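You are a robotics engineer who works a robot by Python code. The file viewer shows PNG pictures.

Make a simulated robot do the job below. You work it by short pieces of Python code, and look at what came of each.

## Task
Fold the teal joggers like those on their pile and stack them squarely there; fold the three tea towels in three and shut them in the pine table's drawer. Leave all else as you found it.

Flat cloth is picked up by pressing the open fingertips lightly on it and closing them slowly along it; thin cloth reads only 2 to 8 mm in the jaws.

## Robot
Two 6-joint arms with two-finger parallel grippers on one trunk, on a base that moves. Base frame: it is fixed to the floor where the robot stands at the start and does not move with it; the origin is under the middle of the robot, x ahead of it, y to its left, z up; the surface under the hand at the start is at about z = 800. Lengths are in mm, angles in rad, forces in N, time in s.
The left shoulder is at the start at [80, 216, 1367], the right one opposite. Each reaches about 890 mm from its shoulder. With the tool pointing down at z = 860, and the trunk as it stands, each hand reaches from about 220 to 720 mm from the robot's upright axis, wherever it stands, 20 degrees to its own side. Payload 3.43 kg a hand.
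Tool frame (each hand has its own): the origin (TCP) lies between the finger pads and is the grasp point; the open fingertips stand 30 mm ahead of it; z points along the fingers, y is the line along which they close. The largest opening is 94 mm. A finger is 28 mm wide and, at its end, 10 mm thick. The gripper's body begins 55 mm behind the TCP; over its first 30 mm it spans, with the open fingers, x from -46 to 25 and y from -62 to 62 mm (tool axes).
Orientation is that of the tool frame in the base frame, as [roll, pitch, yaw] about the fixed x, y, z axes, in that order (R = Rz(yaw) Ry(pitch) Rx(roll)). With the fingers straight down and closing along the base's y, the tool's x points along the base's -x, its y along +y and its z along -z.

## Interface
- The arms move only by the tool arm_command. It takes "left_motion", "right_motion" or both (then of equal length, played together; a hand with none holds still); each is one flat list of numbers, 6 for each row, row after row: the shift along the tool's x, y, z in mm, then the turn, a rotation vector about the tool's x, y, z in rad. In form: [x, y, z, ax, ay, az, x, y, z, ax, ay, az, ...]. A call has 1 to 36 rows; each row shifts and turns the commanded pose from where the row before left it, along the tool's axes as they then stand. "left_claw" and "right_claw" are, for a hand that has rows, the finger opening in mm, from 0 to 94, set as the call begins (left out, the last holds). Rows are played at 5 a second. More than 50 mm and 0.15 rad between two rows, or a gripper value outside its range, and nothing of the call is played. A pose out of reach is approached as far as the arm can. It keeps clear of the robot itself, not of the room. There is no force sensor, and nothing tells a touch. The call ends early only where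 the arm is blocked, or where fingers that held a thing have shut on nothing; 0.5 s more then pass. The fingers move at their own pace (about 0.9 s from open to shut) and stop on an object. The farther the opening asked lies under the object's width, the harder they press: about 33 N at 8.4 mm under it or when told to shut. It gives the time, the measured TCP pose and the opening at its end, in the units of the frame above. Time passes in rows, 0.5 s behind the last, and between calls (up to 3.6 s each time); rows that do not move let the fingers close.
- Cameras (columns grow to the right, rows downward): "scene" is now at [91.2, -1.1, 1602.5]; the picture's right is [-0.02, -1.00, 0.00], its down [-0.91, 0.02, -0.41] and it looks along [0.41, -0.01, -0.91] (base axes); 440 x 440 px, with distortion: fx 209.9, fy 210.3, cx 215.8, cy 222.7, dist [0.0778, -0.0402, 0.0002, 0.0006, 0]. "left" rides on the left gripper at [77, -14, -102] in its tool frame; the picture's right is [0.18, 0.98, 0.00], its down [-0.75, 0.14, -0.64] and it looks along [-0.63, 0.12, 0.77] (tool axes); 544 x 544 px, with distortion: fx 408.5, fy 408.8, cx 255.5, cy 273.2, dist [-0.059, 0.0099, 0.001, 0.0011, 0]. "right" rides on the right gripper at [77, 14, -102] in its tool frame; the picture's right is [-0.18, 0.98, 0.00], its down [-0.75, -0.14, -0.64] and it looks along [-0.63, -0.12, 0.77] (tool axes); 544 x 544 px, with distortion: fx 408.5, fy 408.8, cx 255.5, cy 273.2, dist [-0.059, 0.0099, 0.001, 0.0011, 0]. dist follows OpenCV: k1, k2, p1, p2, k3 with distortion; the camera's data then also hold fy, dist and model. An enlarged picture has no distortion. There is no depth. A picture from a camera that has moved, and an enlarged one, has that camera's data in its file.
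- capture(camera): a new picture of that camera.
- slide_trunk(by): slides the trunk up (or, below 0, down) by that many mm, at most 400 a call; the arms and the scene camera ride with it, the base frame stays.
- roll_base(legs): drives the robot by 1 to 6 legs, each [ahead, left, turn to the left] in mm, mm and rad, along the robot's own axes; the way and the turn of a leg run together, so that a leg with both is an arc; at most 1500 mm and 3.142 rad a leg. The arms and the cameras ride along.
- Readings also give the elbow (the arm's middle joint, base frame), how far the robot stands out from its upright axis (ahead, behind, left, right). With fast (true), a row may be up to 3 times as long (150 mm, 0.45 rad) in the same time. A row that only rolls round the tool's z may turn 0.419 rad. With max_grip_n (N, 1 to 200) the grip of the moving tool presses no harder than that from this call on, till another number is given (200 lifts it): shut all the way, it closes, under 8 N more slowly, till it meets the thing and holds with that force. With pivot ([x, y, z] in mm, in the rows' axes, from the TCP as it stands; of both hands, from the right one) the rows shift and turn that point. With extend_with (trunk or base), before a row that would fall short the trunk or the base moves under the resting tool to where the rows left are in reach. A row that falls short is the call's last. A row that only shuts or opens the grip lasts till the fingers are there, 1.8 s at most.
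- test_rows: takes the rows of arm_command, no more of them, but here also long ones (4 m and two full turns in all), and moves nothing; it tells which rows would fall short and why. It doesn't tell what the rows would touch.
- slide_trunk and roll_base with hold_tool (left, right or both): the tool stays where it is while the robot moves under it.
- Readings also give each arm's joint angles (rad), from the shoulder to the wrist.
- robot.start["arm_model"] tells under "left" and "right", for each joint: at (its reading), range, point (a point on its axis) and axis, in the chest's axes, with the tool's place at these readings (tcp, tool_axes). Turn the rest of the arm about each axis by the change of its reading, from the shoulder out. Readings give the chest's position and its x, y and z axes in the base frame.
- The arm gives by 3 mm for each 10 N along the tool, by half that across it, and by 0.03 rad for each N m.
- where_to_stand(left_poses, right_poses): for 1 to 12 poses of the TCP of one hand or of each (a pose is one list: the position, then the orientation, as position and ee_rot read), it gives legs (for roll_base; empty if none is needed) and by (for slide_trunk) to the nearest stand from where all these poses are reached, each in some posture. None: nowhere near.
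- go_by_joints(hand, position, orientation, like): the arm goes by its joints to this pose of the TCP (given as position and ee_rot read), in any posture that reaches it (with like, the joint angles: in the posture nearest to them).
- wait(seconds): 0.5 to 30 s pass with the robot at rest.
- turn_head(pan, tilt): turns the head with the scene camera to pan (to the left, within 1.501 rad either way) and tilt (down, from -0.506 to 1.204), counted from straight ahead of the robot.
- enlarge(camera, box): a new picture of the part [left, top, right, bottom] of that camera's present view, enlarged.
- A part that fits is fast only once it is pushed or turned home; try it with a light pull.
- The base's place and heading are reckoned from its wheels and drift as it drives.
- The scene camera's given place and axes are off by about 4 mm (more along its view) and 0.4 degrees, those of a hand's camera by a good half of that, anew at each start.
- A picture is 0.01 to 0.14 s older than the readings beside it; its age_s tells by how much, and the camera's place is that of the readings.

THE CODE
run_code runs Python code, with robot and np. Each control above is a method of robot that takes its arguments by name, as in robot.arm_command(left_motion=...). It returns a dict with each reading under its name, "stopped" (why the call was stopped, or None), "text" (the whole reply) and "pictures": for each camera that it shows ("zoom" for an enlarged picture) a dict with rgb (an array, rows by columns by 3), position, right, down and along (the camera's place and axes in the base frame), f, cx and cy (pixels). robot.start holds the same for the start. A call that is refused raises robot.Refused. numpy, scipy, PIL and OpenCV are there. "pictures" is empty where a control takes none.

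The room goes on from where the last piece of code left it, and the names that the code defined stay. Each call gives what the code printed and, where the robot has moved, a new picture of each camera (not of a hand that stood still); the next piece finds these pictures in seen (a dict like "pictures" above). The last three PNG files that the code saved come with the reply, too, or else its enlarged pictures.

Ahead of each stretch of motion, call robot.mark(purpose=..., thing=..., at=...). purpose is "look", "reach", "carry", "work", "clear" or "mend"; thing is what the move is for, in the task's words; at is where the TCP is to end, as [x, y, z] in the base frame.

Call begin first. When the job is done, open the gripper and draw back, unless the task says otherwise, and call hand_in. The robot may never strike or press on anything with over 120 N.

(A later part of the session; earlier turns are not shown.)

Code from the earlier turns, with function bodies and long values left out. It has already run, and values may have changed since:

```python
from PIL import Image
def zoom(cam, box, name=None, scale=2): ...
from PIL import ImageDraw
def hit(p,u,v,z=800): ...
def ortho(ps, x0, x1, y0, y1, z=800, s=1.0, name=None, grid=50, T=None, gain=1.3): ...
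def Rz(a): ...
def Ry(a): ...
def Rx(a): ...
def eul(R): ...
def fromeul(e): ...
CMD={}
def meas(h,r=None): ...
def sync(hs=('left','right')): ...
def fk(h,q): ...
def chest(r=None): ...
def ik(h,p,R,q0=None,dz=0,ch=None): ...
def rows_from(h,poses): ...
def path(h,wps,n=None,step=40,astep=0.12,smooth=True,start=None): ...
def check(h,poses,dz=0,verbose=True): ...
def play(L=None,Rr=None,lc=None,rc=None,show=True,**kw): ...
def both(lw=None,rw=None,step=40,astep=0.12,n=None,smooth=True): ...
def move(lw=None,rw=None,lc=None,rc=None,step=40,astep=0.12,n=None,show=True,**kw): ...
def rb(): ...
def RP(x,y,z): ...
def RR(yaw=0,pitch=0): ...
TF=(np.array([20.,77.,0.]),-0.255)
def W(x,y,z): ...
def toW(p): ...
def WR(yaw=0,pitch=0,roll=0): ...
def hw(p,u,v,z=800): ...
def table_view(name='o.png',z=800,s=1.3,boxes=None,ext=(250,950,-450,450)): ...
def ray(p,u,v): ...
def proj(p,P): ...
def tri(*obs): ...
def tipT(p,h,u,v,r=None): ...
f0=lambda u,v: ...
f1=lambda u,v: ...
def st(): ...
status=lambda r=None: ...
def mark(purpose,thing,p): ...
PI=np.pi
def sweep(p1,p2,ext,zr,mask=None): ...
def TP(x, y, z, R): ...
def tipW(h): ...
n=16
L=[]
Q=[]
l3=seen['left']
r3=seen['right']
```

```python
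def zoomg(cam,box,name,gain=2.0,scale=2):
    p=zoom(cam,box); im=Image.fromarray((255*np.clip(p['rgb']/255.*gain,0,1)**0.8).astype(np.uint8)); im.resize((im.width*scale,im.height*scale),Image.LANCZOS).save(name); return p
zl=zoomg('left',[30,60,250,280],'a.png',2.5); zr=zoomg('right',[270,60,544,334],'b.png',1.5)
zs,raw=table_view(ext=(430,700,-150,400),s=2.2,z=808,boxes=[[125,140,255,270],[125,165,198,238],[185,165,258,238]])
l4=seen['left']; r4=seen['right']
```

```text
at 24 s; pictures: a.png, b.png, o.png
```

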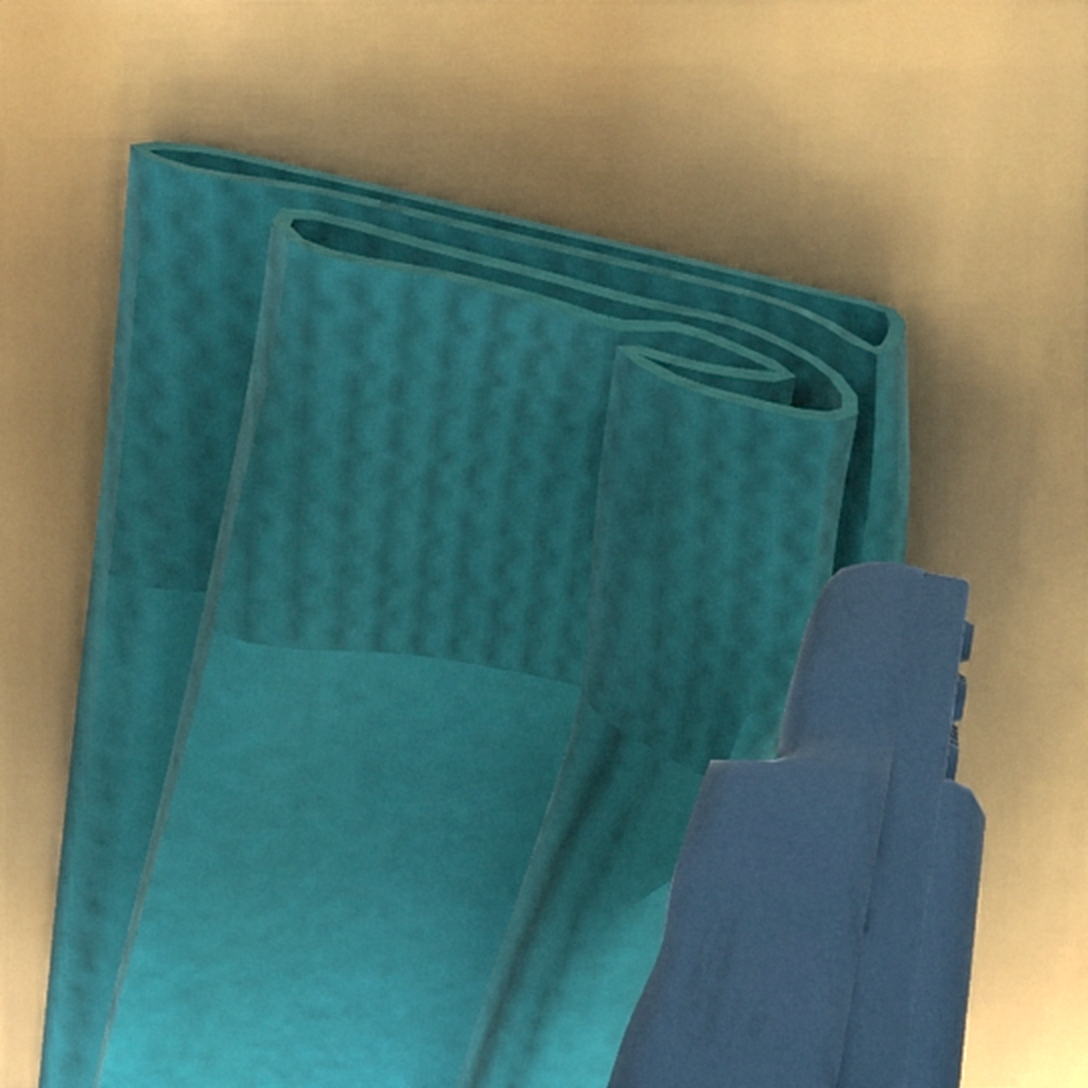

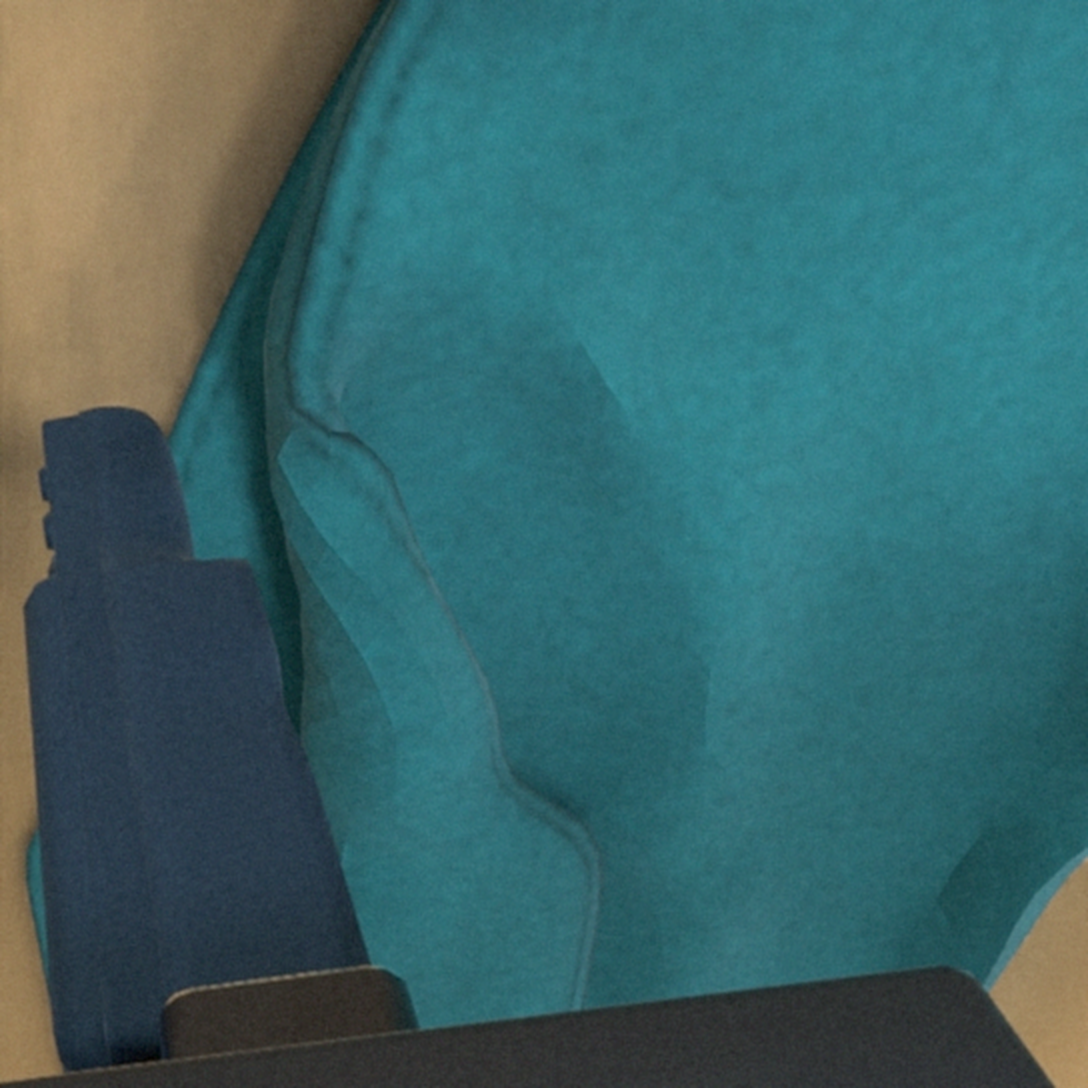

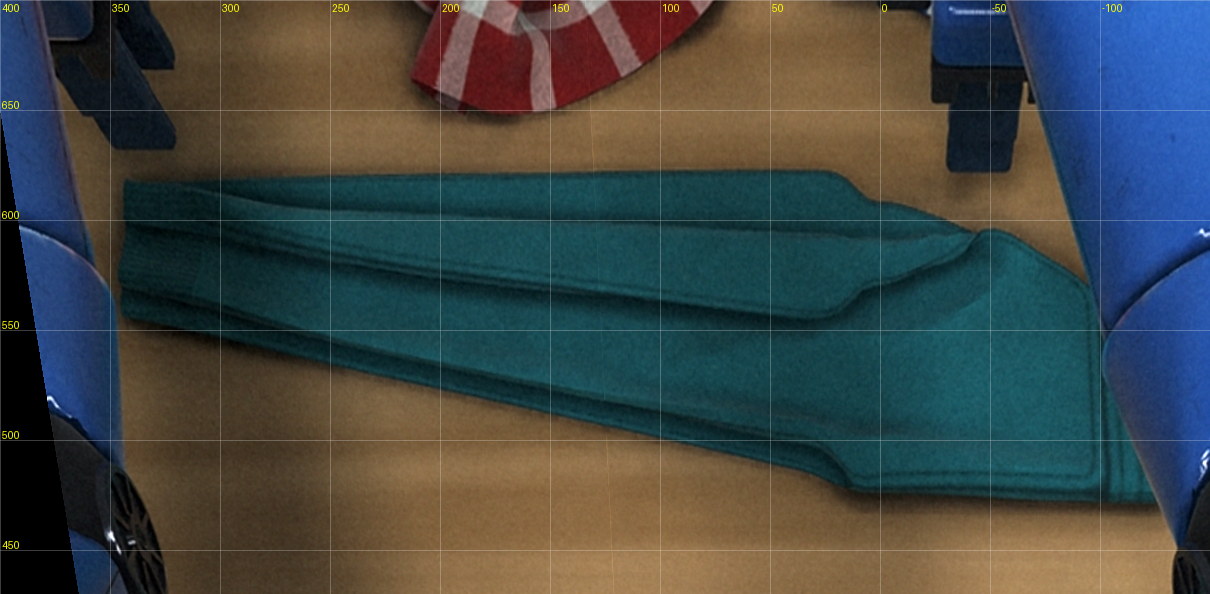

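```python
def o2w(u,v,ext,s,z): return W(ext[1]-v/s,ext[3]-u/s,z)
def sc_obs(P,p=None):
    p=p or zs[0]; uv,_=proj(p,P); return (p,uv[0],uv[1])
ext=(430,700,-150,400)
print('flap corner',tri((zr,590/2,840/2),sc_obs(o2w(835,316,ext,2.2,808))))
print('notch',tri((zr,510/2,780/2),sc_obs(o2w(863,292,ext,2.2,808))))
print('kink',tri((zr,292/2,425/2),sc_obs(o2w(975,236,ext,2.2,808))))
print('crotch',tri((r4,544,280),sc_obs(o2w(820,447,ext,2.2,808))))
print('far hip corner', hw(zr,28/2,860/2,803))
for z in (804,808,812): print(z,hw(zl,133/2,145/2,z),hw(zl,278/2,215/2,z),hw(zl,617/2,348/2,z),hw(zl,857/2,405/2,z),hw(zl,905/2,320/2,z),hw(zl,470/2,1085/2,z))
```

```text
flap corner (array([556.3,  19.8, 806.5]), [1.1, 1.1])
notch (array([567.1,   7.2, 807.1]), [0.8, 0.8])
kink (array([593. , -44.6, 805.4]), [1.8, 1.8])
crotch (array([496.2,  28.1, 810.9]), [1.2, 1.2])
far hip corner [630.4  14.7 803. ]
804 [560.1 343.  804. ] [570.4 339.6 804. ] [596.6 333.5 804. ] [616.6 332.  804. ] [619.7 339.8 804. ] [583.  249.7 804. ]
808 [561.5 344.4 808. ] [571.6 341.1 808. ] [597.2 335.1 808. ] [616.6 333.6 808. ] [619.7 341.2 808. ] [583.9 253.3 808. ]
812 [563.  345.8 812. ] [572.8 342.5 812. ] [597.7 336.7 812. ] [616.7 335.2 812. ] [619.7 342.7 812. ] [584.7 257.  812. ]
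at 24 s; pictures: none, as the robot has not moved
```

```python
def FP(x,y,z,R,ty):  # pose from a point on the fingertip plane, ty along tool y
    return (W(x,y,z)-30*R[:,2]-ty*R[:,1],R)
RL=WR(-PI/2,0.12); RRt=WR(PI/2,0.12)
print(toW(TF[0]+RL[:,1]).round(2),toW(TF[0]+RRt[:,1]).round(2))
mark('mend','teal joggers',FP(640,40,805,RRt,42)[0])
move([FP(590,310,830,RL,-42),FP(580,305,816,RL,-42),FP(580,305,805.3,RL,-42)],[FP(570,10,832,RRt,42),FP(546,40,820,RRt,42),FP(546,40,805.3,RRt,42)],lc=80,rc=80,step=25)
move([FP(640,305,805.3,RL,-42)],[FP(636,40,805.3,RRt,42)],step=10)
z=zoom('scene',[125,140,255,270],'a.png')
```

```text
[0.99 0.   0.12] [-0.99 -0.   -0.12]
t 25.3 
left W [617.7 303.7 841. ] w 80.5 err [-0.4 -1.3  0.9] rot err [0.002 0.001 0.   ] q [ 0.16  0.49  0.    1.14  0.02 -1.51 -1.74]
right W [583.9  38.8 841. ] w 80.5 err [-0.2 -1.2  0.9] rot err [0.006 0.003 0.002] q [-0.48  0.56  0.    1.01 -0.05 -1.47 -1.08]
  unreachable right 8 [669. -51. 840.] 5.7 [-0.43  0.98  0.    0.22 -0.06 -1.07 -1.12]
  unreachable right 9 [676. -53. 840.] 10.1 [-0.42  0.98  0.    0.22 -0.06 -1.06 -1.12]
  unreachable right 10 [682. -54. 840.] 14.2 [-0.42  0.98  0.    0.22 -0.06 -1.05 -1.13]
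Traceback (most recent call last):
  File "code23", line 7, in <module>
    move([FP(640,305,805.3,RL,-42)],[FP(636,40,805.3,RRt,42)],step=10)
    ~~~~^^^^^^^^^^^^^^^^^^^^^^^^^^^^^^^^^^^^^^^^^^^^^^^^^^^^^^^^^^^^^^
  File "code4", line 96, in move
    if P and check(h,P)[0]>4: raise RuntimeError('not reachable')
                              ^^^^^^^^^^^^^^^^^^^^^^^^^^^^^^^^^^^
RuntimeError: not reachable
at 25 s; pictures: scene, right, left
```

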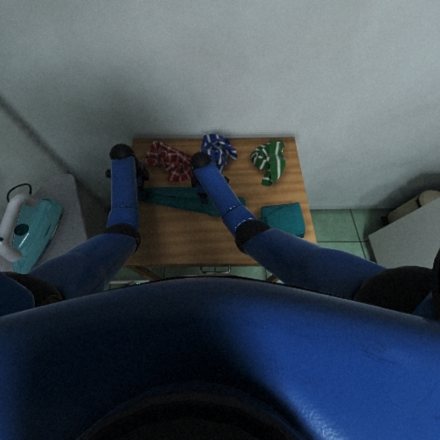

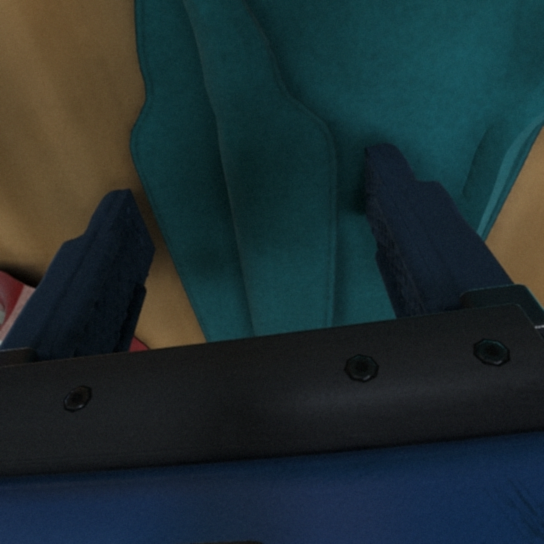

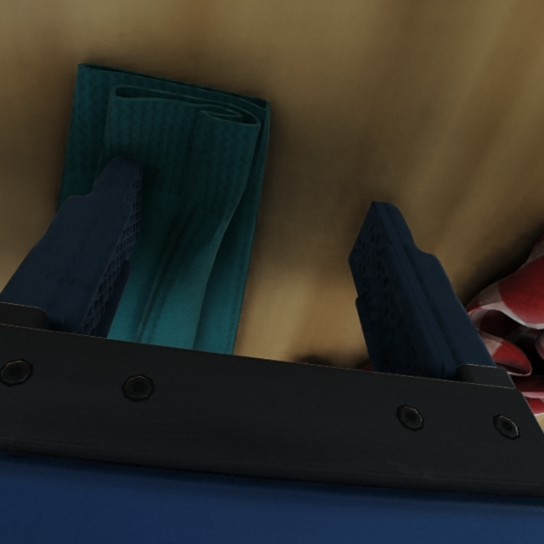

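```python
move([FP(610,305,804.8,RL,-42)],[FP(592,40,804.8,WR(PI/2,0.15),42)],step=10)
z=zoom('scene',[125,140,255,270],'a.png')
```

```text
t 27.0 
left W [648.2 303.4 840.8] w 80.5 err [ 0.1 -1.6  1.2] rot err [0.002 0.001 0.002] q [ 0.16  0.6   0.    0.94  0.02 -1.43 -1.73]
right W [628.7  38.9 842.3] w 80.5 err [-0.3 -1.1  1.6] rot err [0.003 0.001 0.002] q [-0.45  0.71  0.    0.75 -0.06 -1.33 -1.1 ]
at 27 s; pictures: scene, right, left, a.png
```

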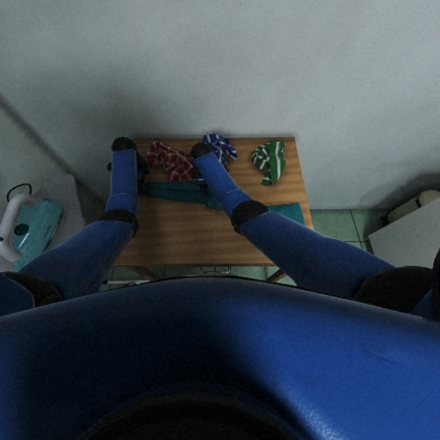

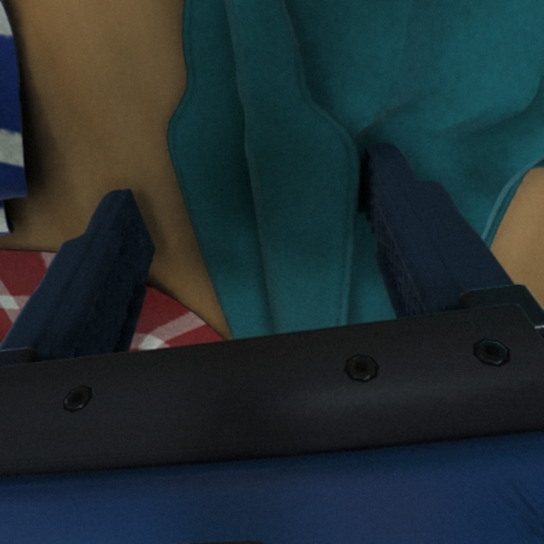

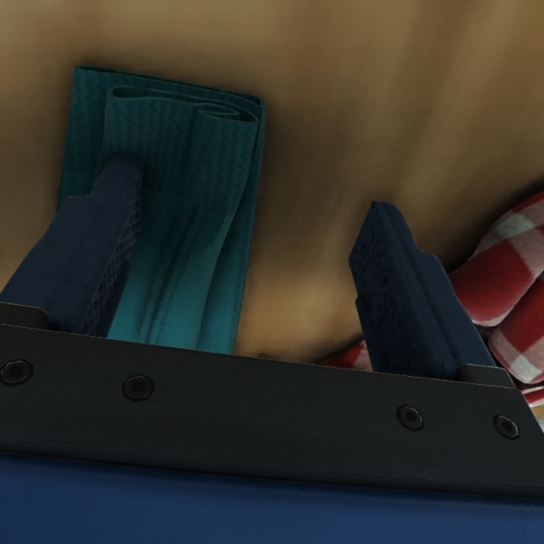

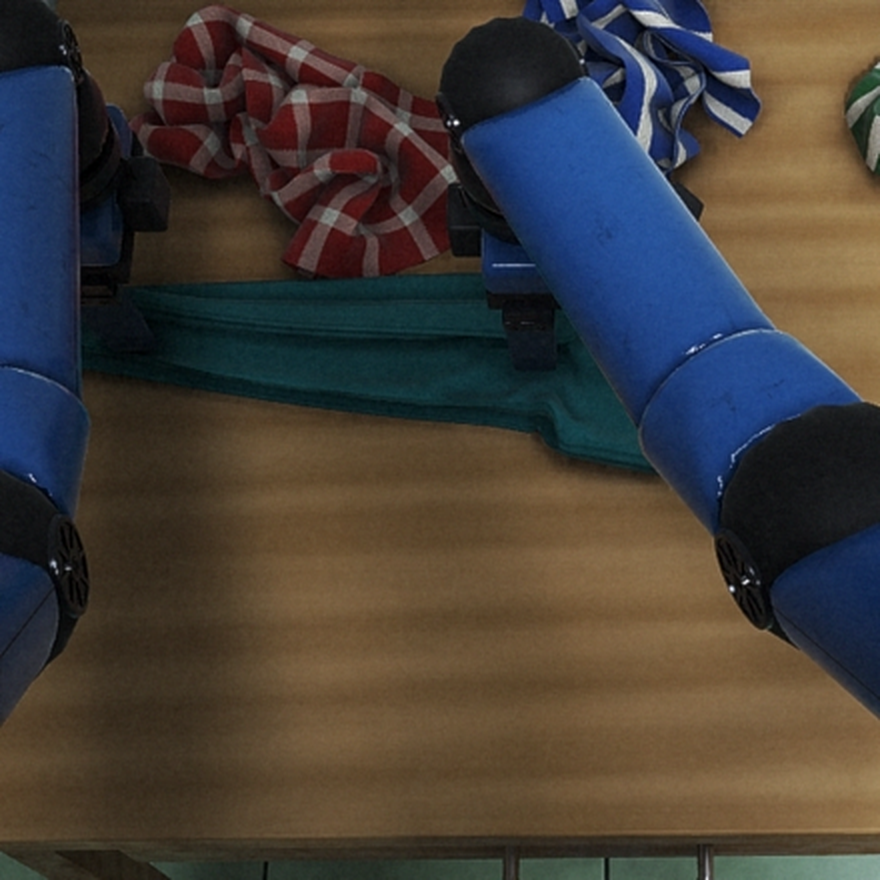

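```python
l5=seen['left']; r5=seen['right']
print([hw(r5,u,v,809) for u,v in ((359,165),(355,230),(348,300))],[hw(r5,u,v,812) for u,v in ((247,150),(262,260))])
print([hw(l5,u,v,809) for u,v in ((200,112),(185,190),(160,250),(138,335))],[hw(l5,u,v,812) for u,v in ((258,122),(235,205),(200,320))])
mark('mend','teal joggers',W(590,45,850))
move([FP(608,305,822,RL,-42)],[FP(590,40,822,WR(PI/2,0.15),42)],step=12,show=False)
move([TP(612,318,824,WR(-PI/2,0.1))],[TP(588,45,824,WR(PI/2,0.1))],lc=16,rc=16,n=4)
zs,raw=table_view(ext=(430,700,-150,400),s=2.2,z=808,boxes=[[125,140,255,270],[125,165,198,238],[185,165,258,238]])
```

```text
[array([594.7,  27.9, 809. ]), array([596.8,  55. , 809. ]), array([600.9,  92.7, 809. ])] [array([631.5,  16.8, 812. ]), array([634.8,  65. , 812. ])]
[array([627.3, 334.9, 809. ]), array([625. , 306.6, 809. ]), array([617.4, 278.8, 809. ]), array([609.1, 227.3, 809. ])] [array([645.6, 335.4, 812. ]), array([643.2, 304.3, 812. ]), array([636.7, 242.8, 812. ])]
t 29.1 
left W [608.2 317.1 854.8] w 50.4 err [-0.8 -0.9  0.9] rot err [-0.    -0.002  0.   ] q [ 0.19  0.48  0.    1.2   0.02 -1.58 -1.77]
right W [584.2  43.9 854.7] w 50.2 err [-0.8 -1.1  0.8] rot err [ 0.004 -0.001  0.002] q [-0.49  0.58  0.    1.03 -0.04 -1.52 -1.08]
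at 30 s; pictures: scene, right, left, o.png
```

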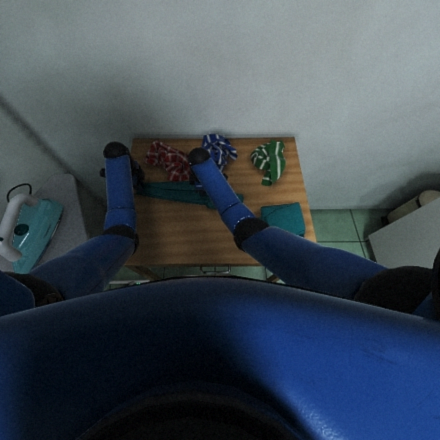

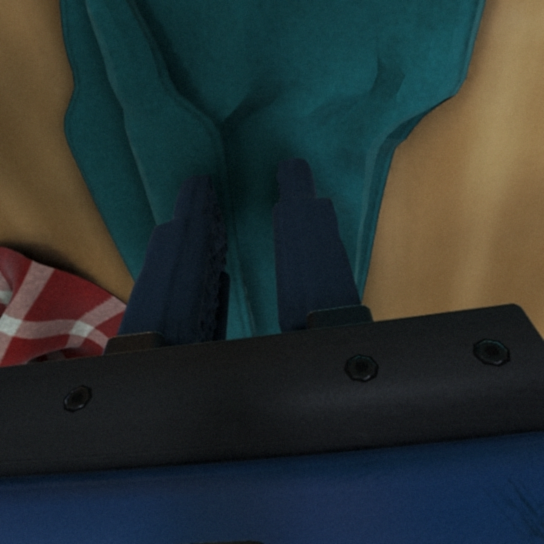

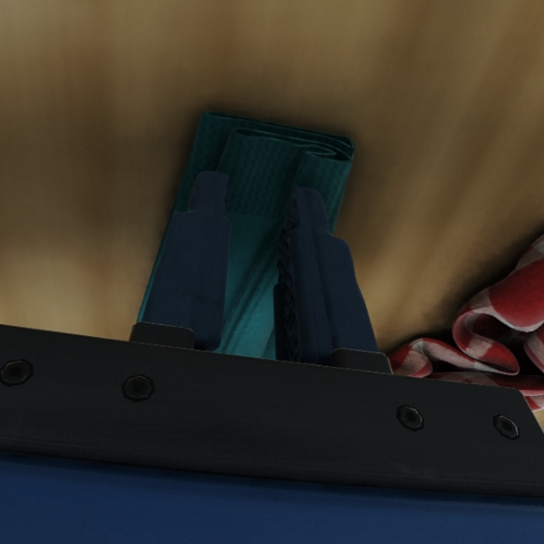

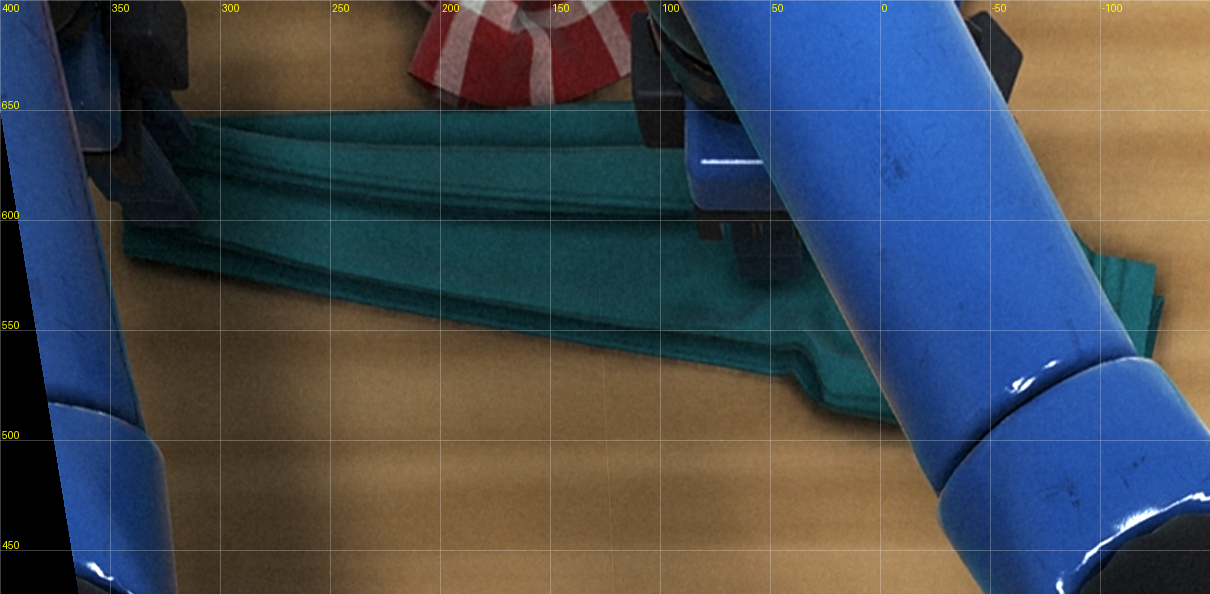

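```python
r=robot.capture(camera='right'); print(r['text']); r6=r['pictures']['right']
l6=robot.capture(camera='left')['pictures']['left']
print([hw(r6,u,v,809) for u,v in ((221,140),(232,220),(247,320))])
print([hw(l6,u,v,809) for u,v in ((303,152),(275,230),(235,320))], hw(l6,234,128,807), hw(l6,203,111,803),hw(l6,353,140,803))
def overlay(p,pts,name,gain=2.0,scale=2):
    im=Image.fromarray((255*np.clip(p['rgb']/255.*gain,0,1)**0.8).astype(np.uint8)); im=im.resize((im.width*scale,im.height*scale),Image.LANCZOS); d=ImageDraw.Draw(im)
    for poly in pts:
        uv,_=proj(p,np.array([W(*q) for q in poly])); uv=(uv+.5)*scale
        if len(poly)==1: d.ellipse([uv[0,0]-4,uv[0,1]-4,uv[0,0]+4,uv[0,1]+4],outline='yellow')
        else: d.line([tuple(x) for x in uv],fill='yellow')
    im.save(name)
def rect(x0,x1,y0,y1,z): return [(x0,y0,z),(x1,y0,z),(x1,y1,z),(x0,y1,z),(x0,y0,z)]
overlay(r6,[rect(568,578,31,59,807),rect(598,608,31,59,809)],'a.png'); overlay(l6,[rect(596,606,304,332,807),rect(626,636,304,332,809)],'b.png')
```

```text
taken
[array([598.4,  23.2, 809. ]), array([602.1,  58.9, 809. ]), array([608. , 121.8, 809. ])]
[array([627.9, 334.1, 809. ]), array([625.1, 297.6, 809. ]), array([616.6, 239.7, 809. ])] [600.7 338.7 807. ] [589.1 341.8 803. ] [648.3 339.6 803. ]
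at 30 s; pictures: a.png, b.png
```

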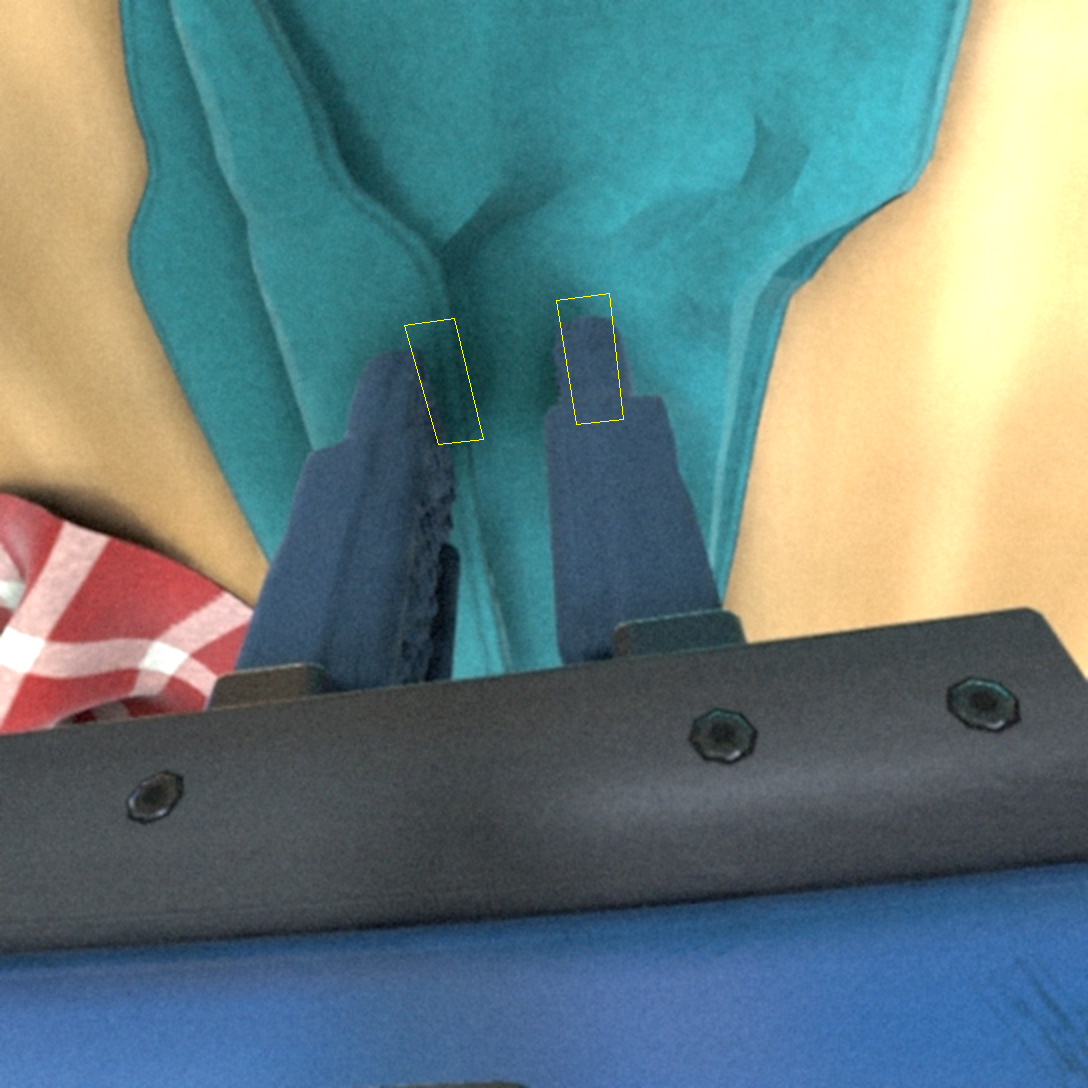

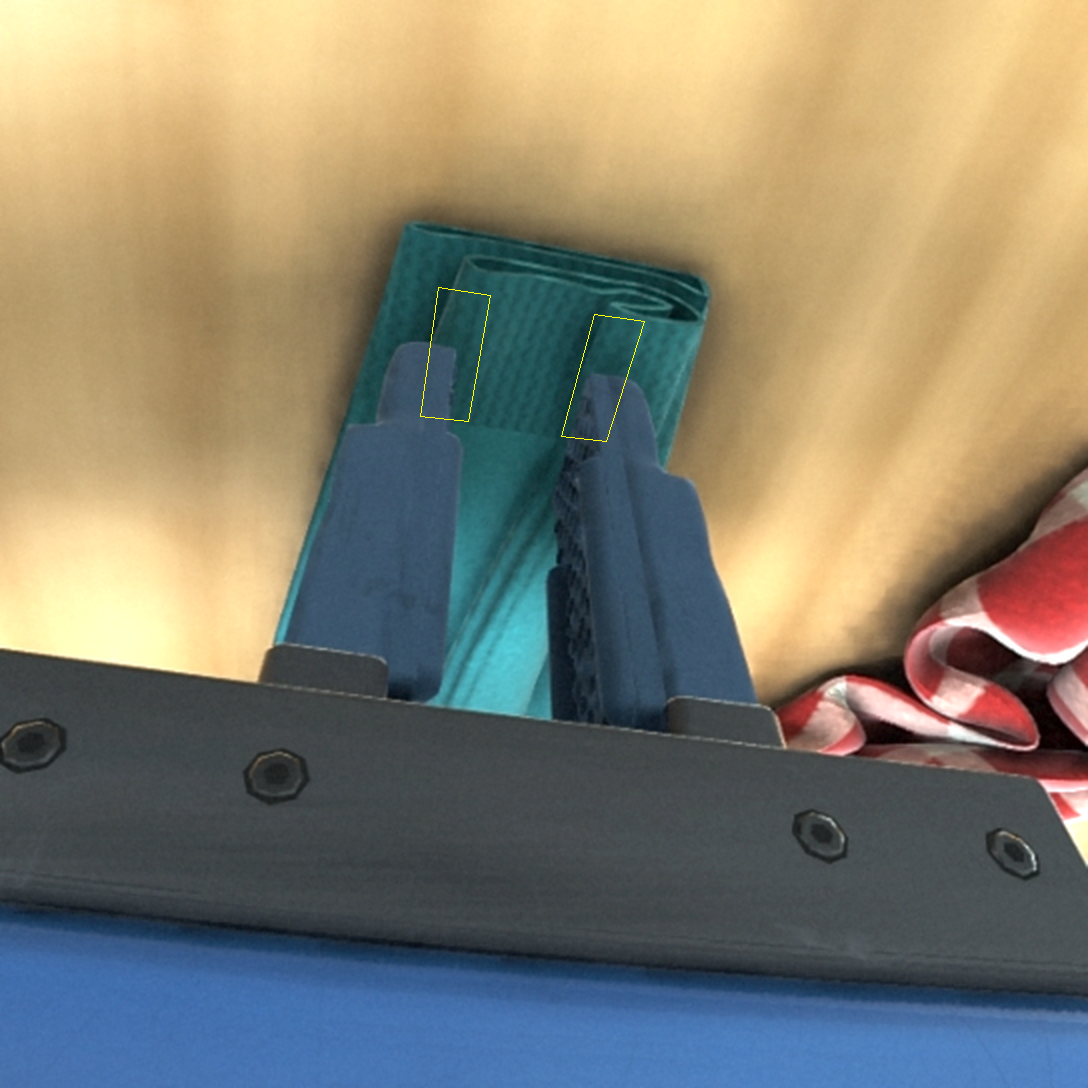

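```python
def spread(side,xc,y,w,zA=803,dz=2.8):
    pit=dz/(w+9); R=WR(-PI/2 if side=='left' else PI/2,pit)
    return TP(xc,y,zA+dz/2,R)
mark('mend','teal joggers',W(590,45,835))
move([spread('left',618,318,16)],[spread('right',590,45,16)],lc=16,rc=16,step=8,max_grip_n=200)
play([spread('left',618,318,w) for w in (30,44,50)],[spread('right',590,45,w) for w in (30,46,56)],lc=50,rc=56)
z=zoom('scene',[125,140,255,270],'a.png')
```

```text
t 31.2 
left W [614.5 316.6 836.7] w 15.5 err [-0.1 -1.4  2.5] rot err [0.001 0.003 0.   ] q [ 0.19  0.5   0.    1.1   0.02 -1.5  -1.76]
right W [586.1  44.2 836.5] w 16.4 err [-0.5 -0.8  2.3] rot err [ 0.002 -0.004  0.002] q [-0.49  0.59  0.    0.96 -0.05 -1.44 -1.07]
t 32.3 
left W [616.  316.9 835.3] w 50.4 err [-0.6 -1.1  0.9] rot err [ 0.001 -0.004  0.   ] q [ 0.18  0.55  0.    1.03  0.01 -1.52 -1.76]
right W [588.8  43.9 836.5] w 56.0 err [ 0.  -1.1  2.1] rot err [ 0.004 -0.004 -0.   ] q [-0.47  0.65  0.    0.86 -0.02 -1.46 -1.09]
at 32 s; pictures: scene, right, left, a.png
```

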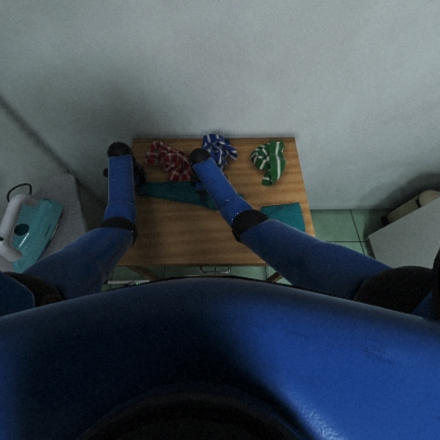

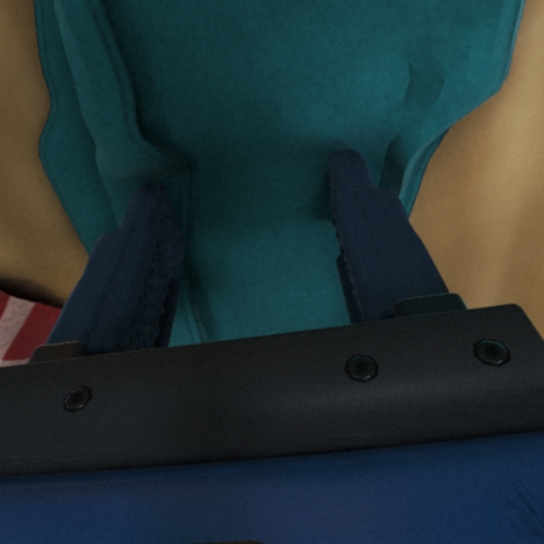

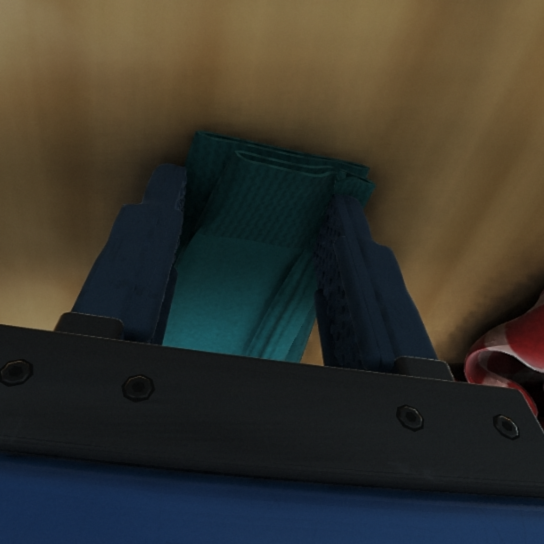

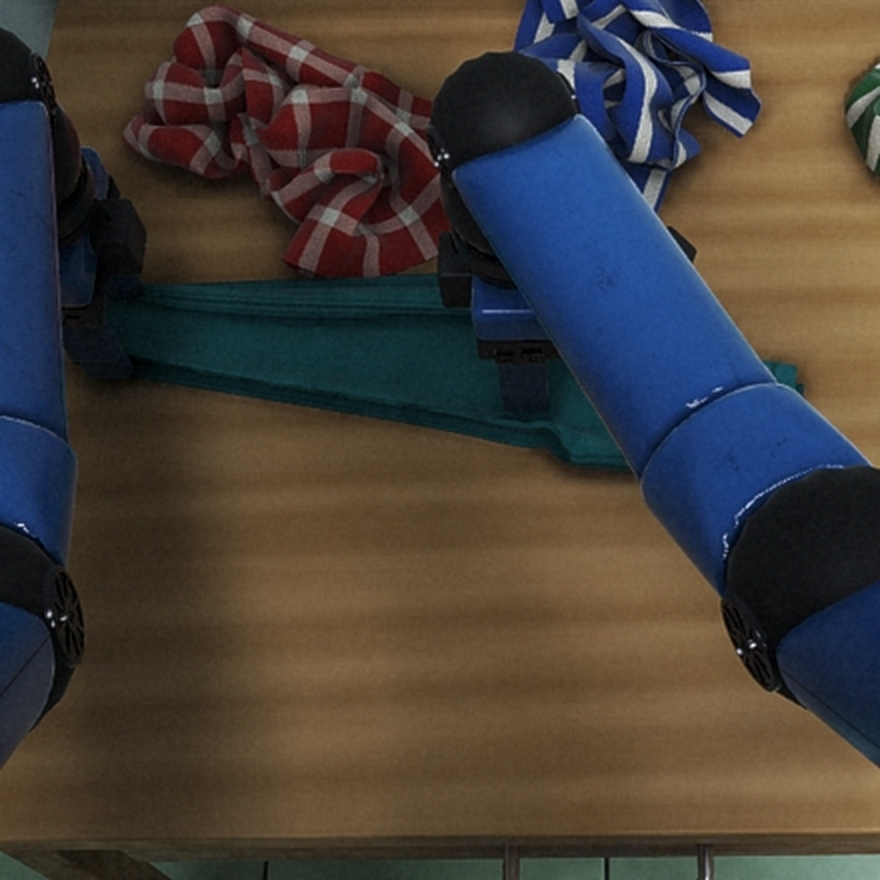

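```python
zl=zoomg('left',[140,90,420,370],'a.png',2.5); zr=zoomg('right',[20,0,400,380],'b.png',2.0)
zs,raw=table_view(ext=(430,700,-150,400),s=2.2,z=808,boxes=[[125,140,255,270],[125,165,198,238],[185,165,258,238]])
```

```text
at 32 s; pictures: a.png, b.png, o.png
```

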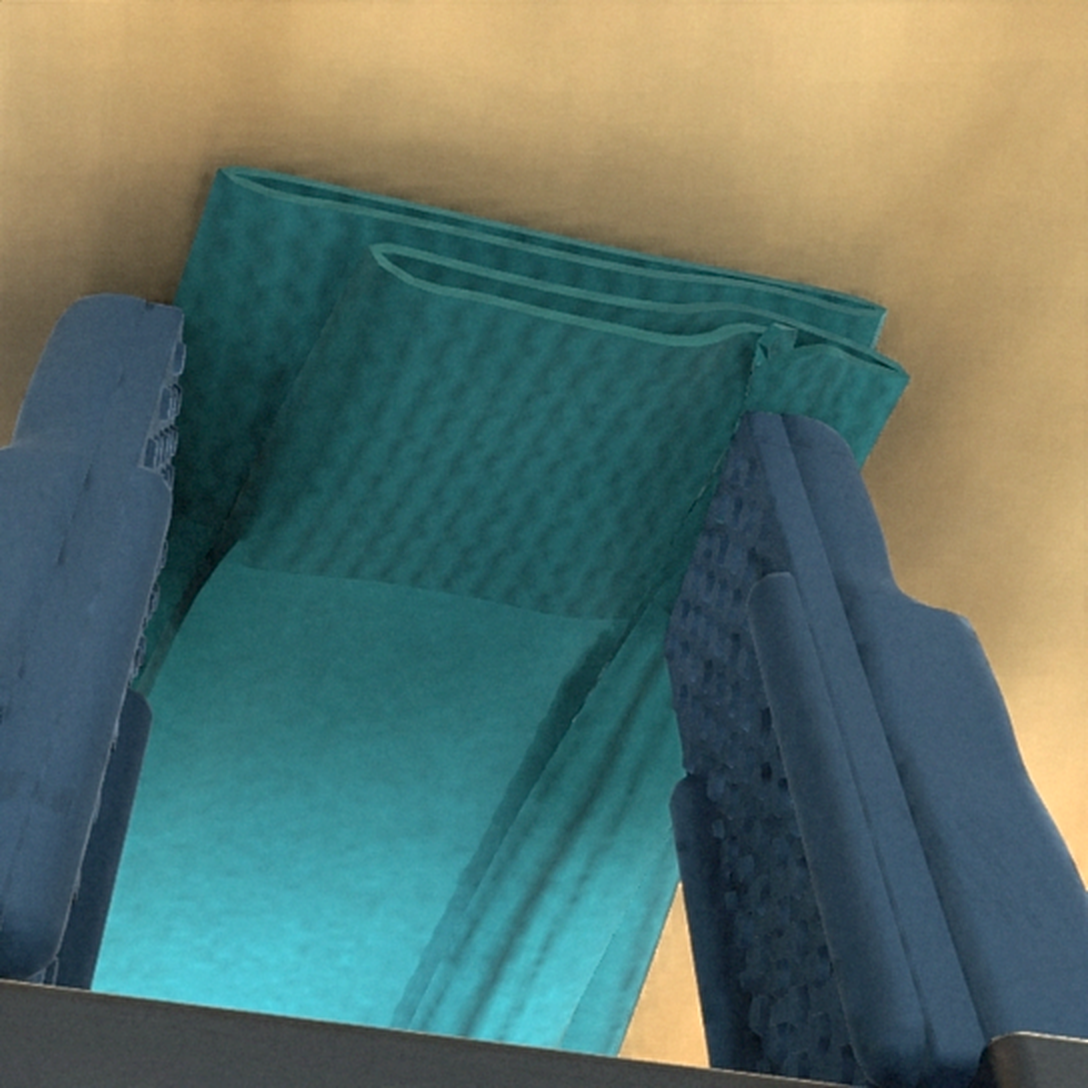

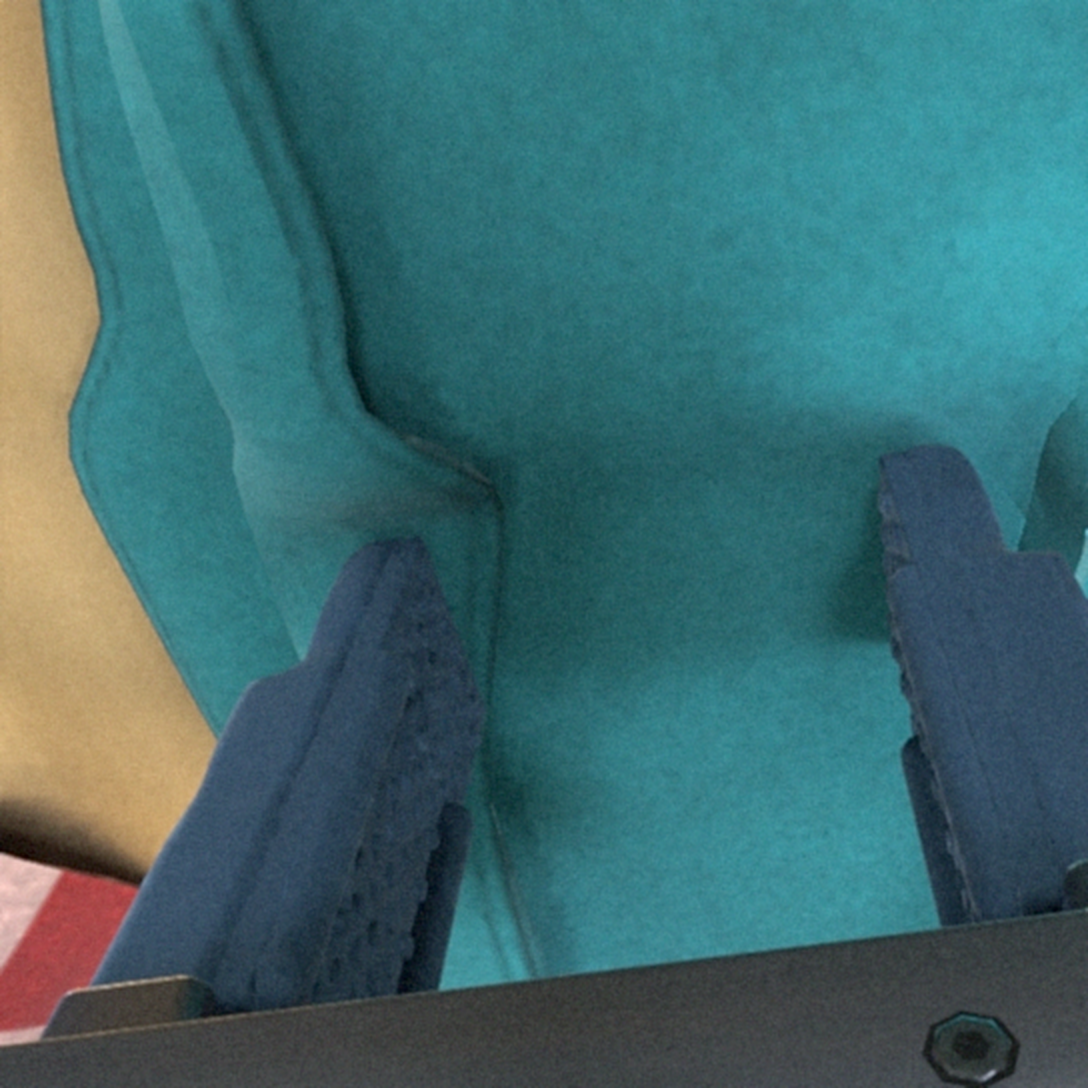

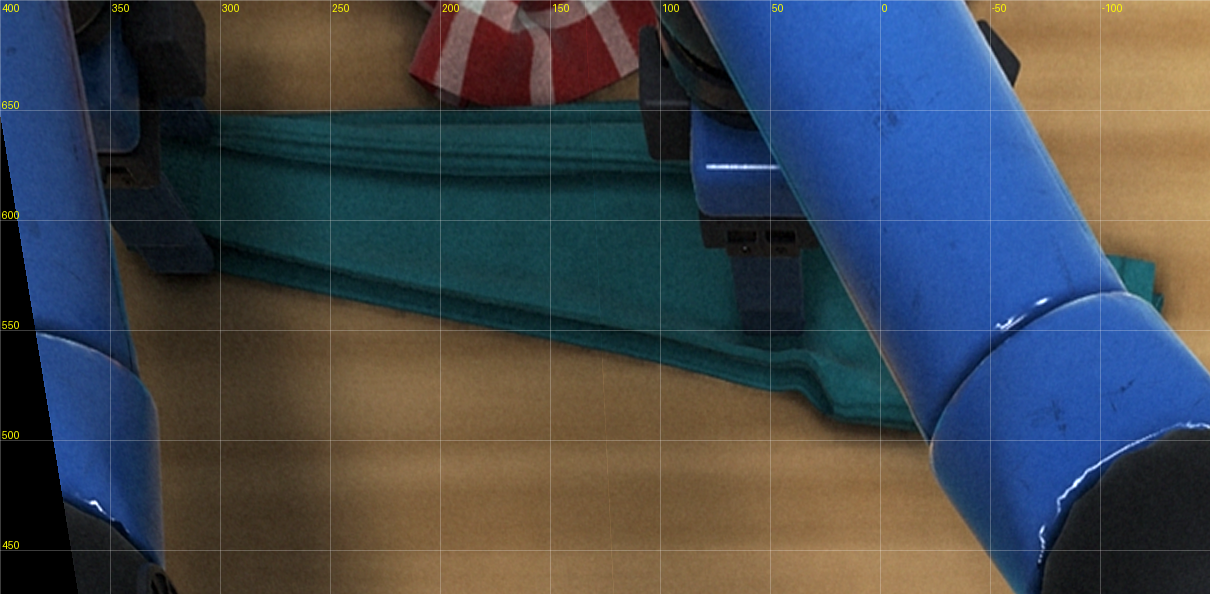

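```python
mark('mend','teal joggers',W(530,45,835))
move([spread('left',560,320,50,802.3,2.8)],[spread('right',530,45,56,802.5,3.2)],step=12,show=False)
move([FP(560,305,824,RL,-42)],[FP(535,30,824,RRt,42)],step=15,lc=50,rc=56)
zl=zoomg('left',[0,0,400,400],'a.png',2.5); zr=zoomg('right',[144,0,544,400],'b.png',2.0)
ext=(400,670,-150,400)
zs,raw=table_view(ext=ext,s=2.2,z=808,boxes=[[125,140,255,270],[125,175,198,248],[185,175,258,248]])
```

```text
t 35.9 
left W [597.7 303.6 859.3] w 49.5 err [-0.4 -1.4  0.5] rot err [ 0.002 -0.001  0.   ] q [ 0.17  0.43  0.    1.3   0.02 -1.6  -1.74]
right W [573.   28.6 859.7] w 56.3 err [-0.1 -1.4  0.9] rot err [0.005 0.    0.002] q [-0.48  0.51  0.    1.17 -0.05 -1.57 -1.1 ]
at 36 s; pictures: scene, right, left, a.png, b.png, o.png
```

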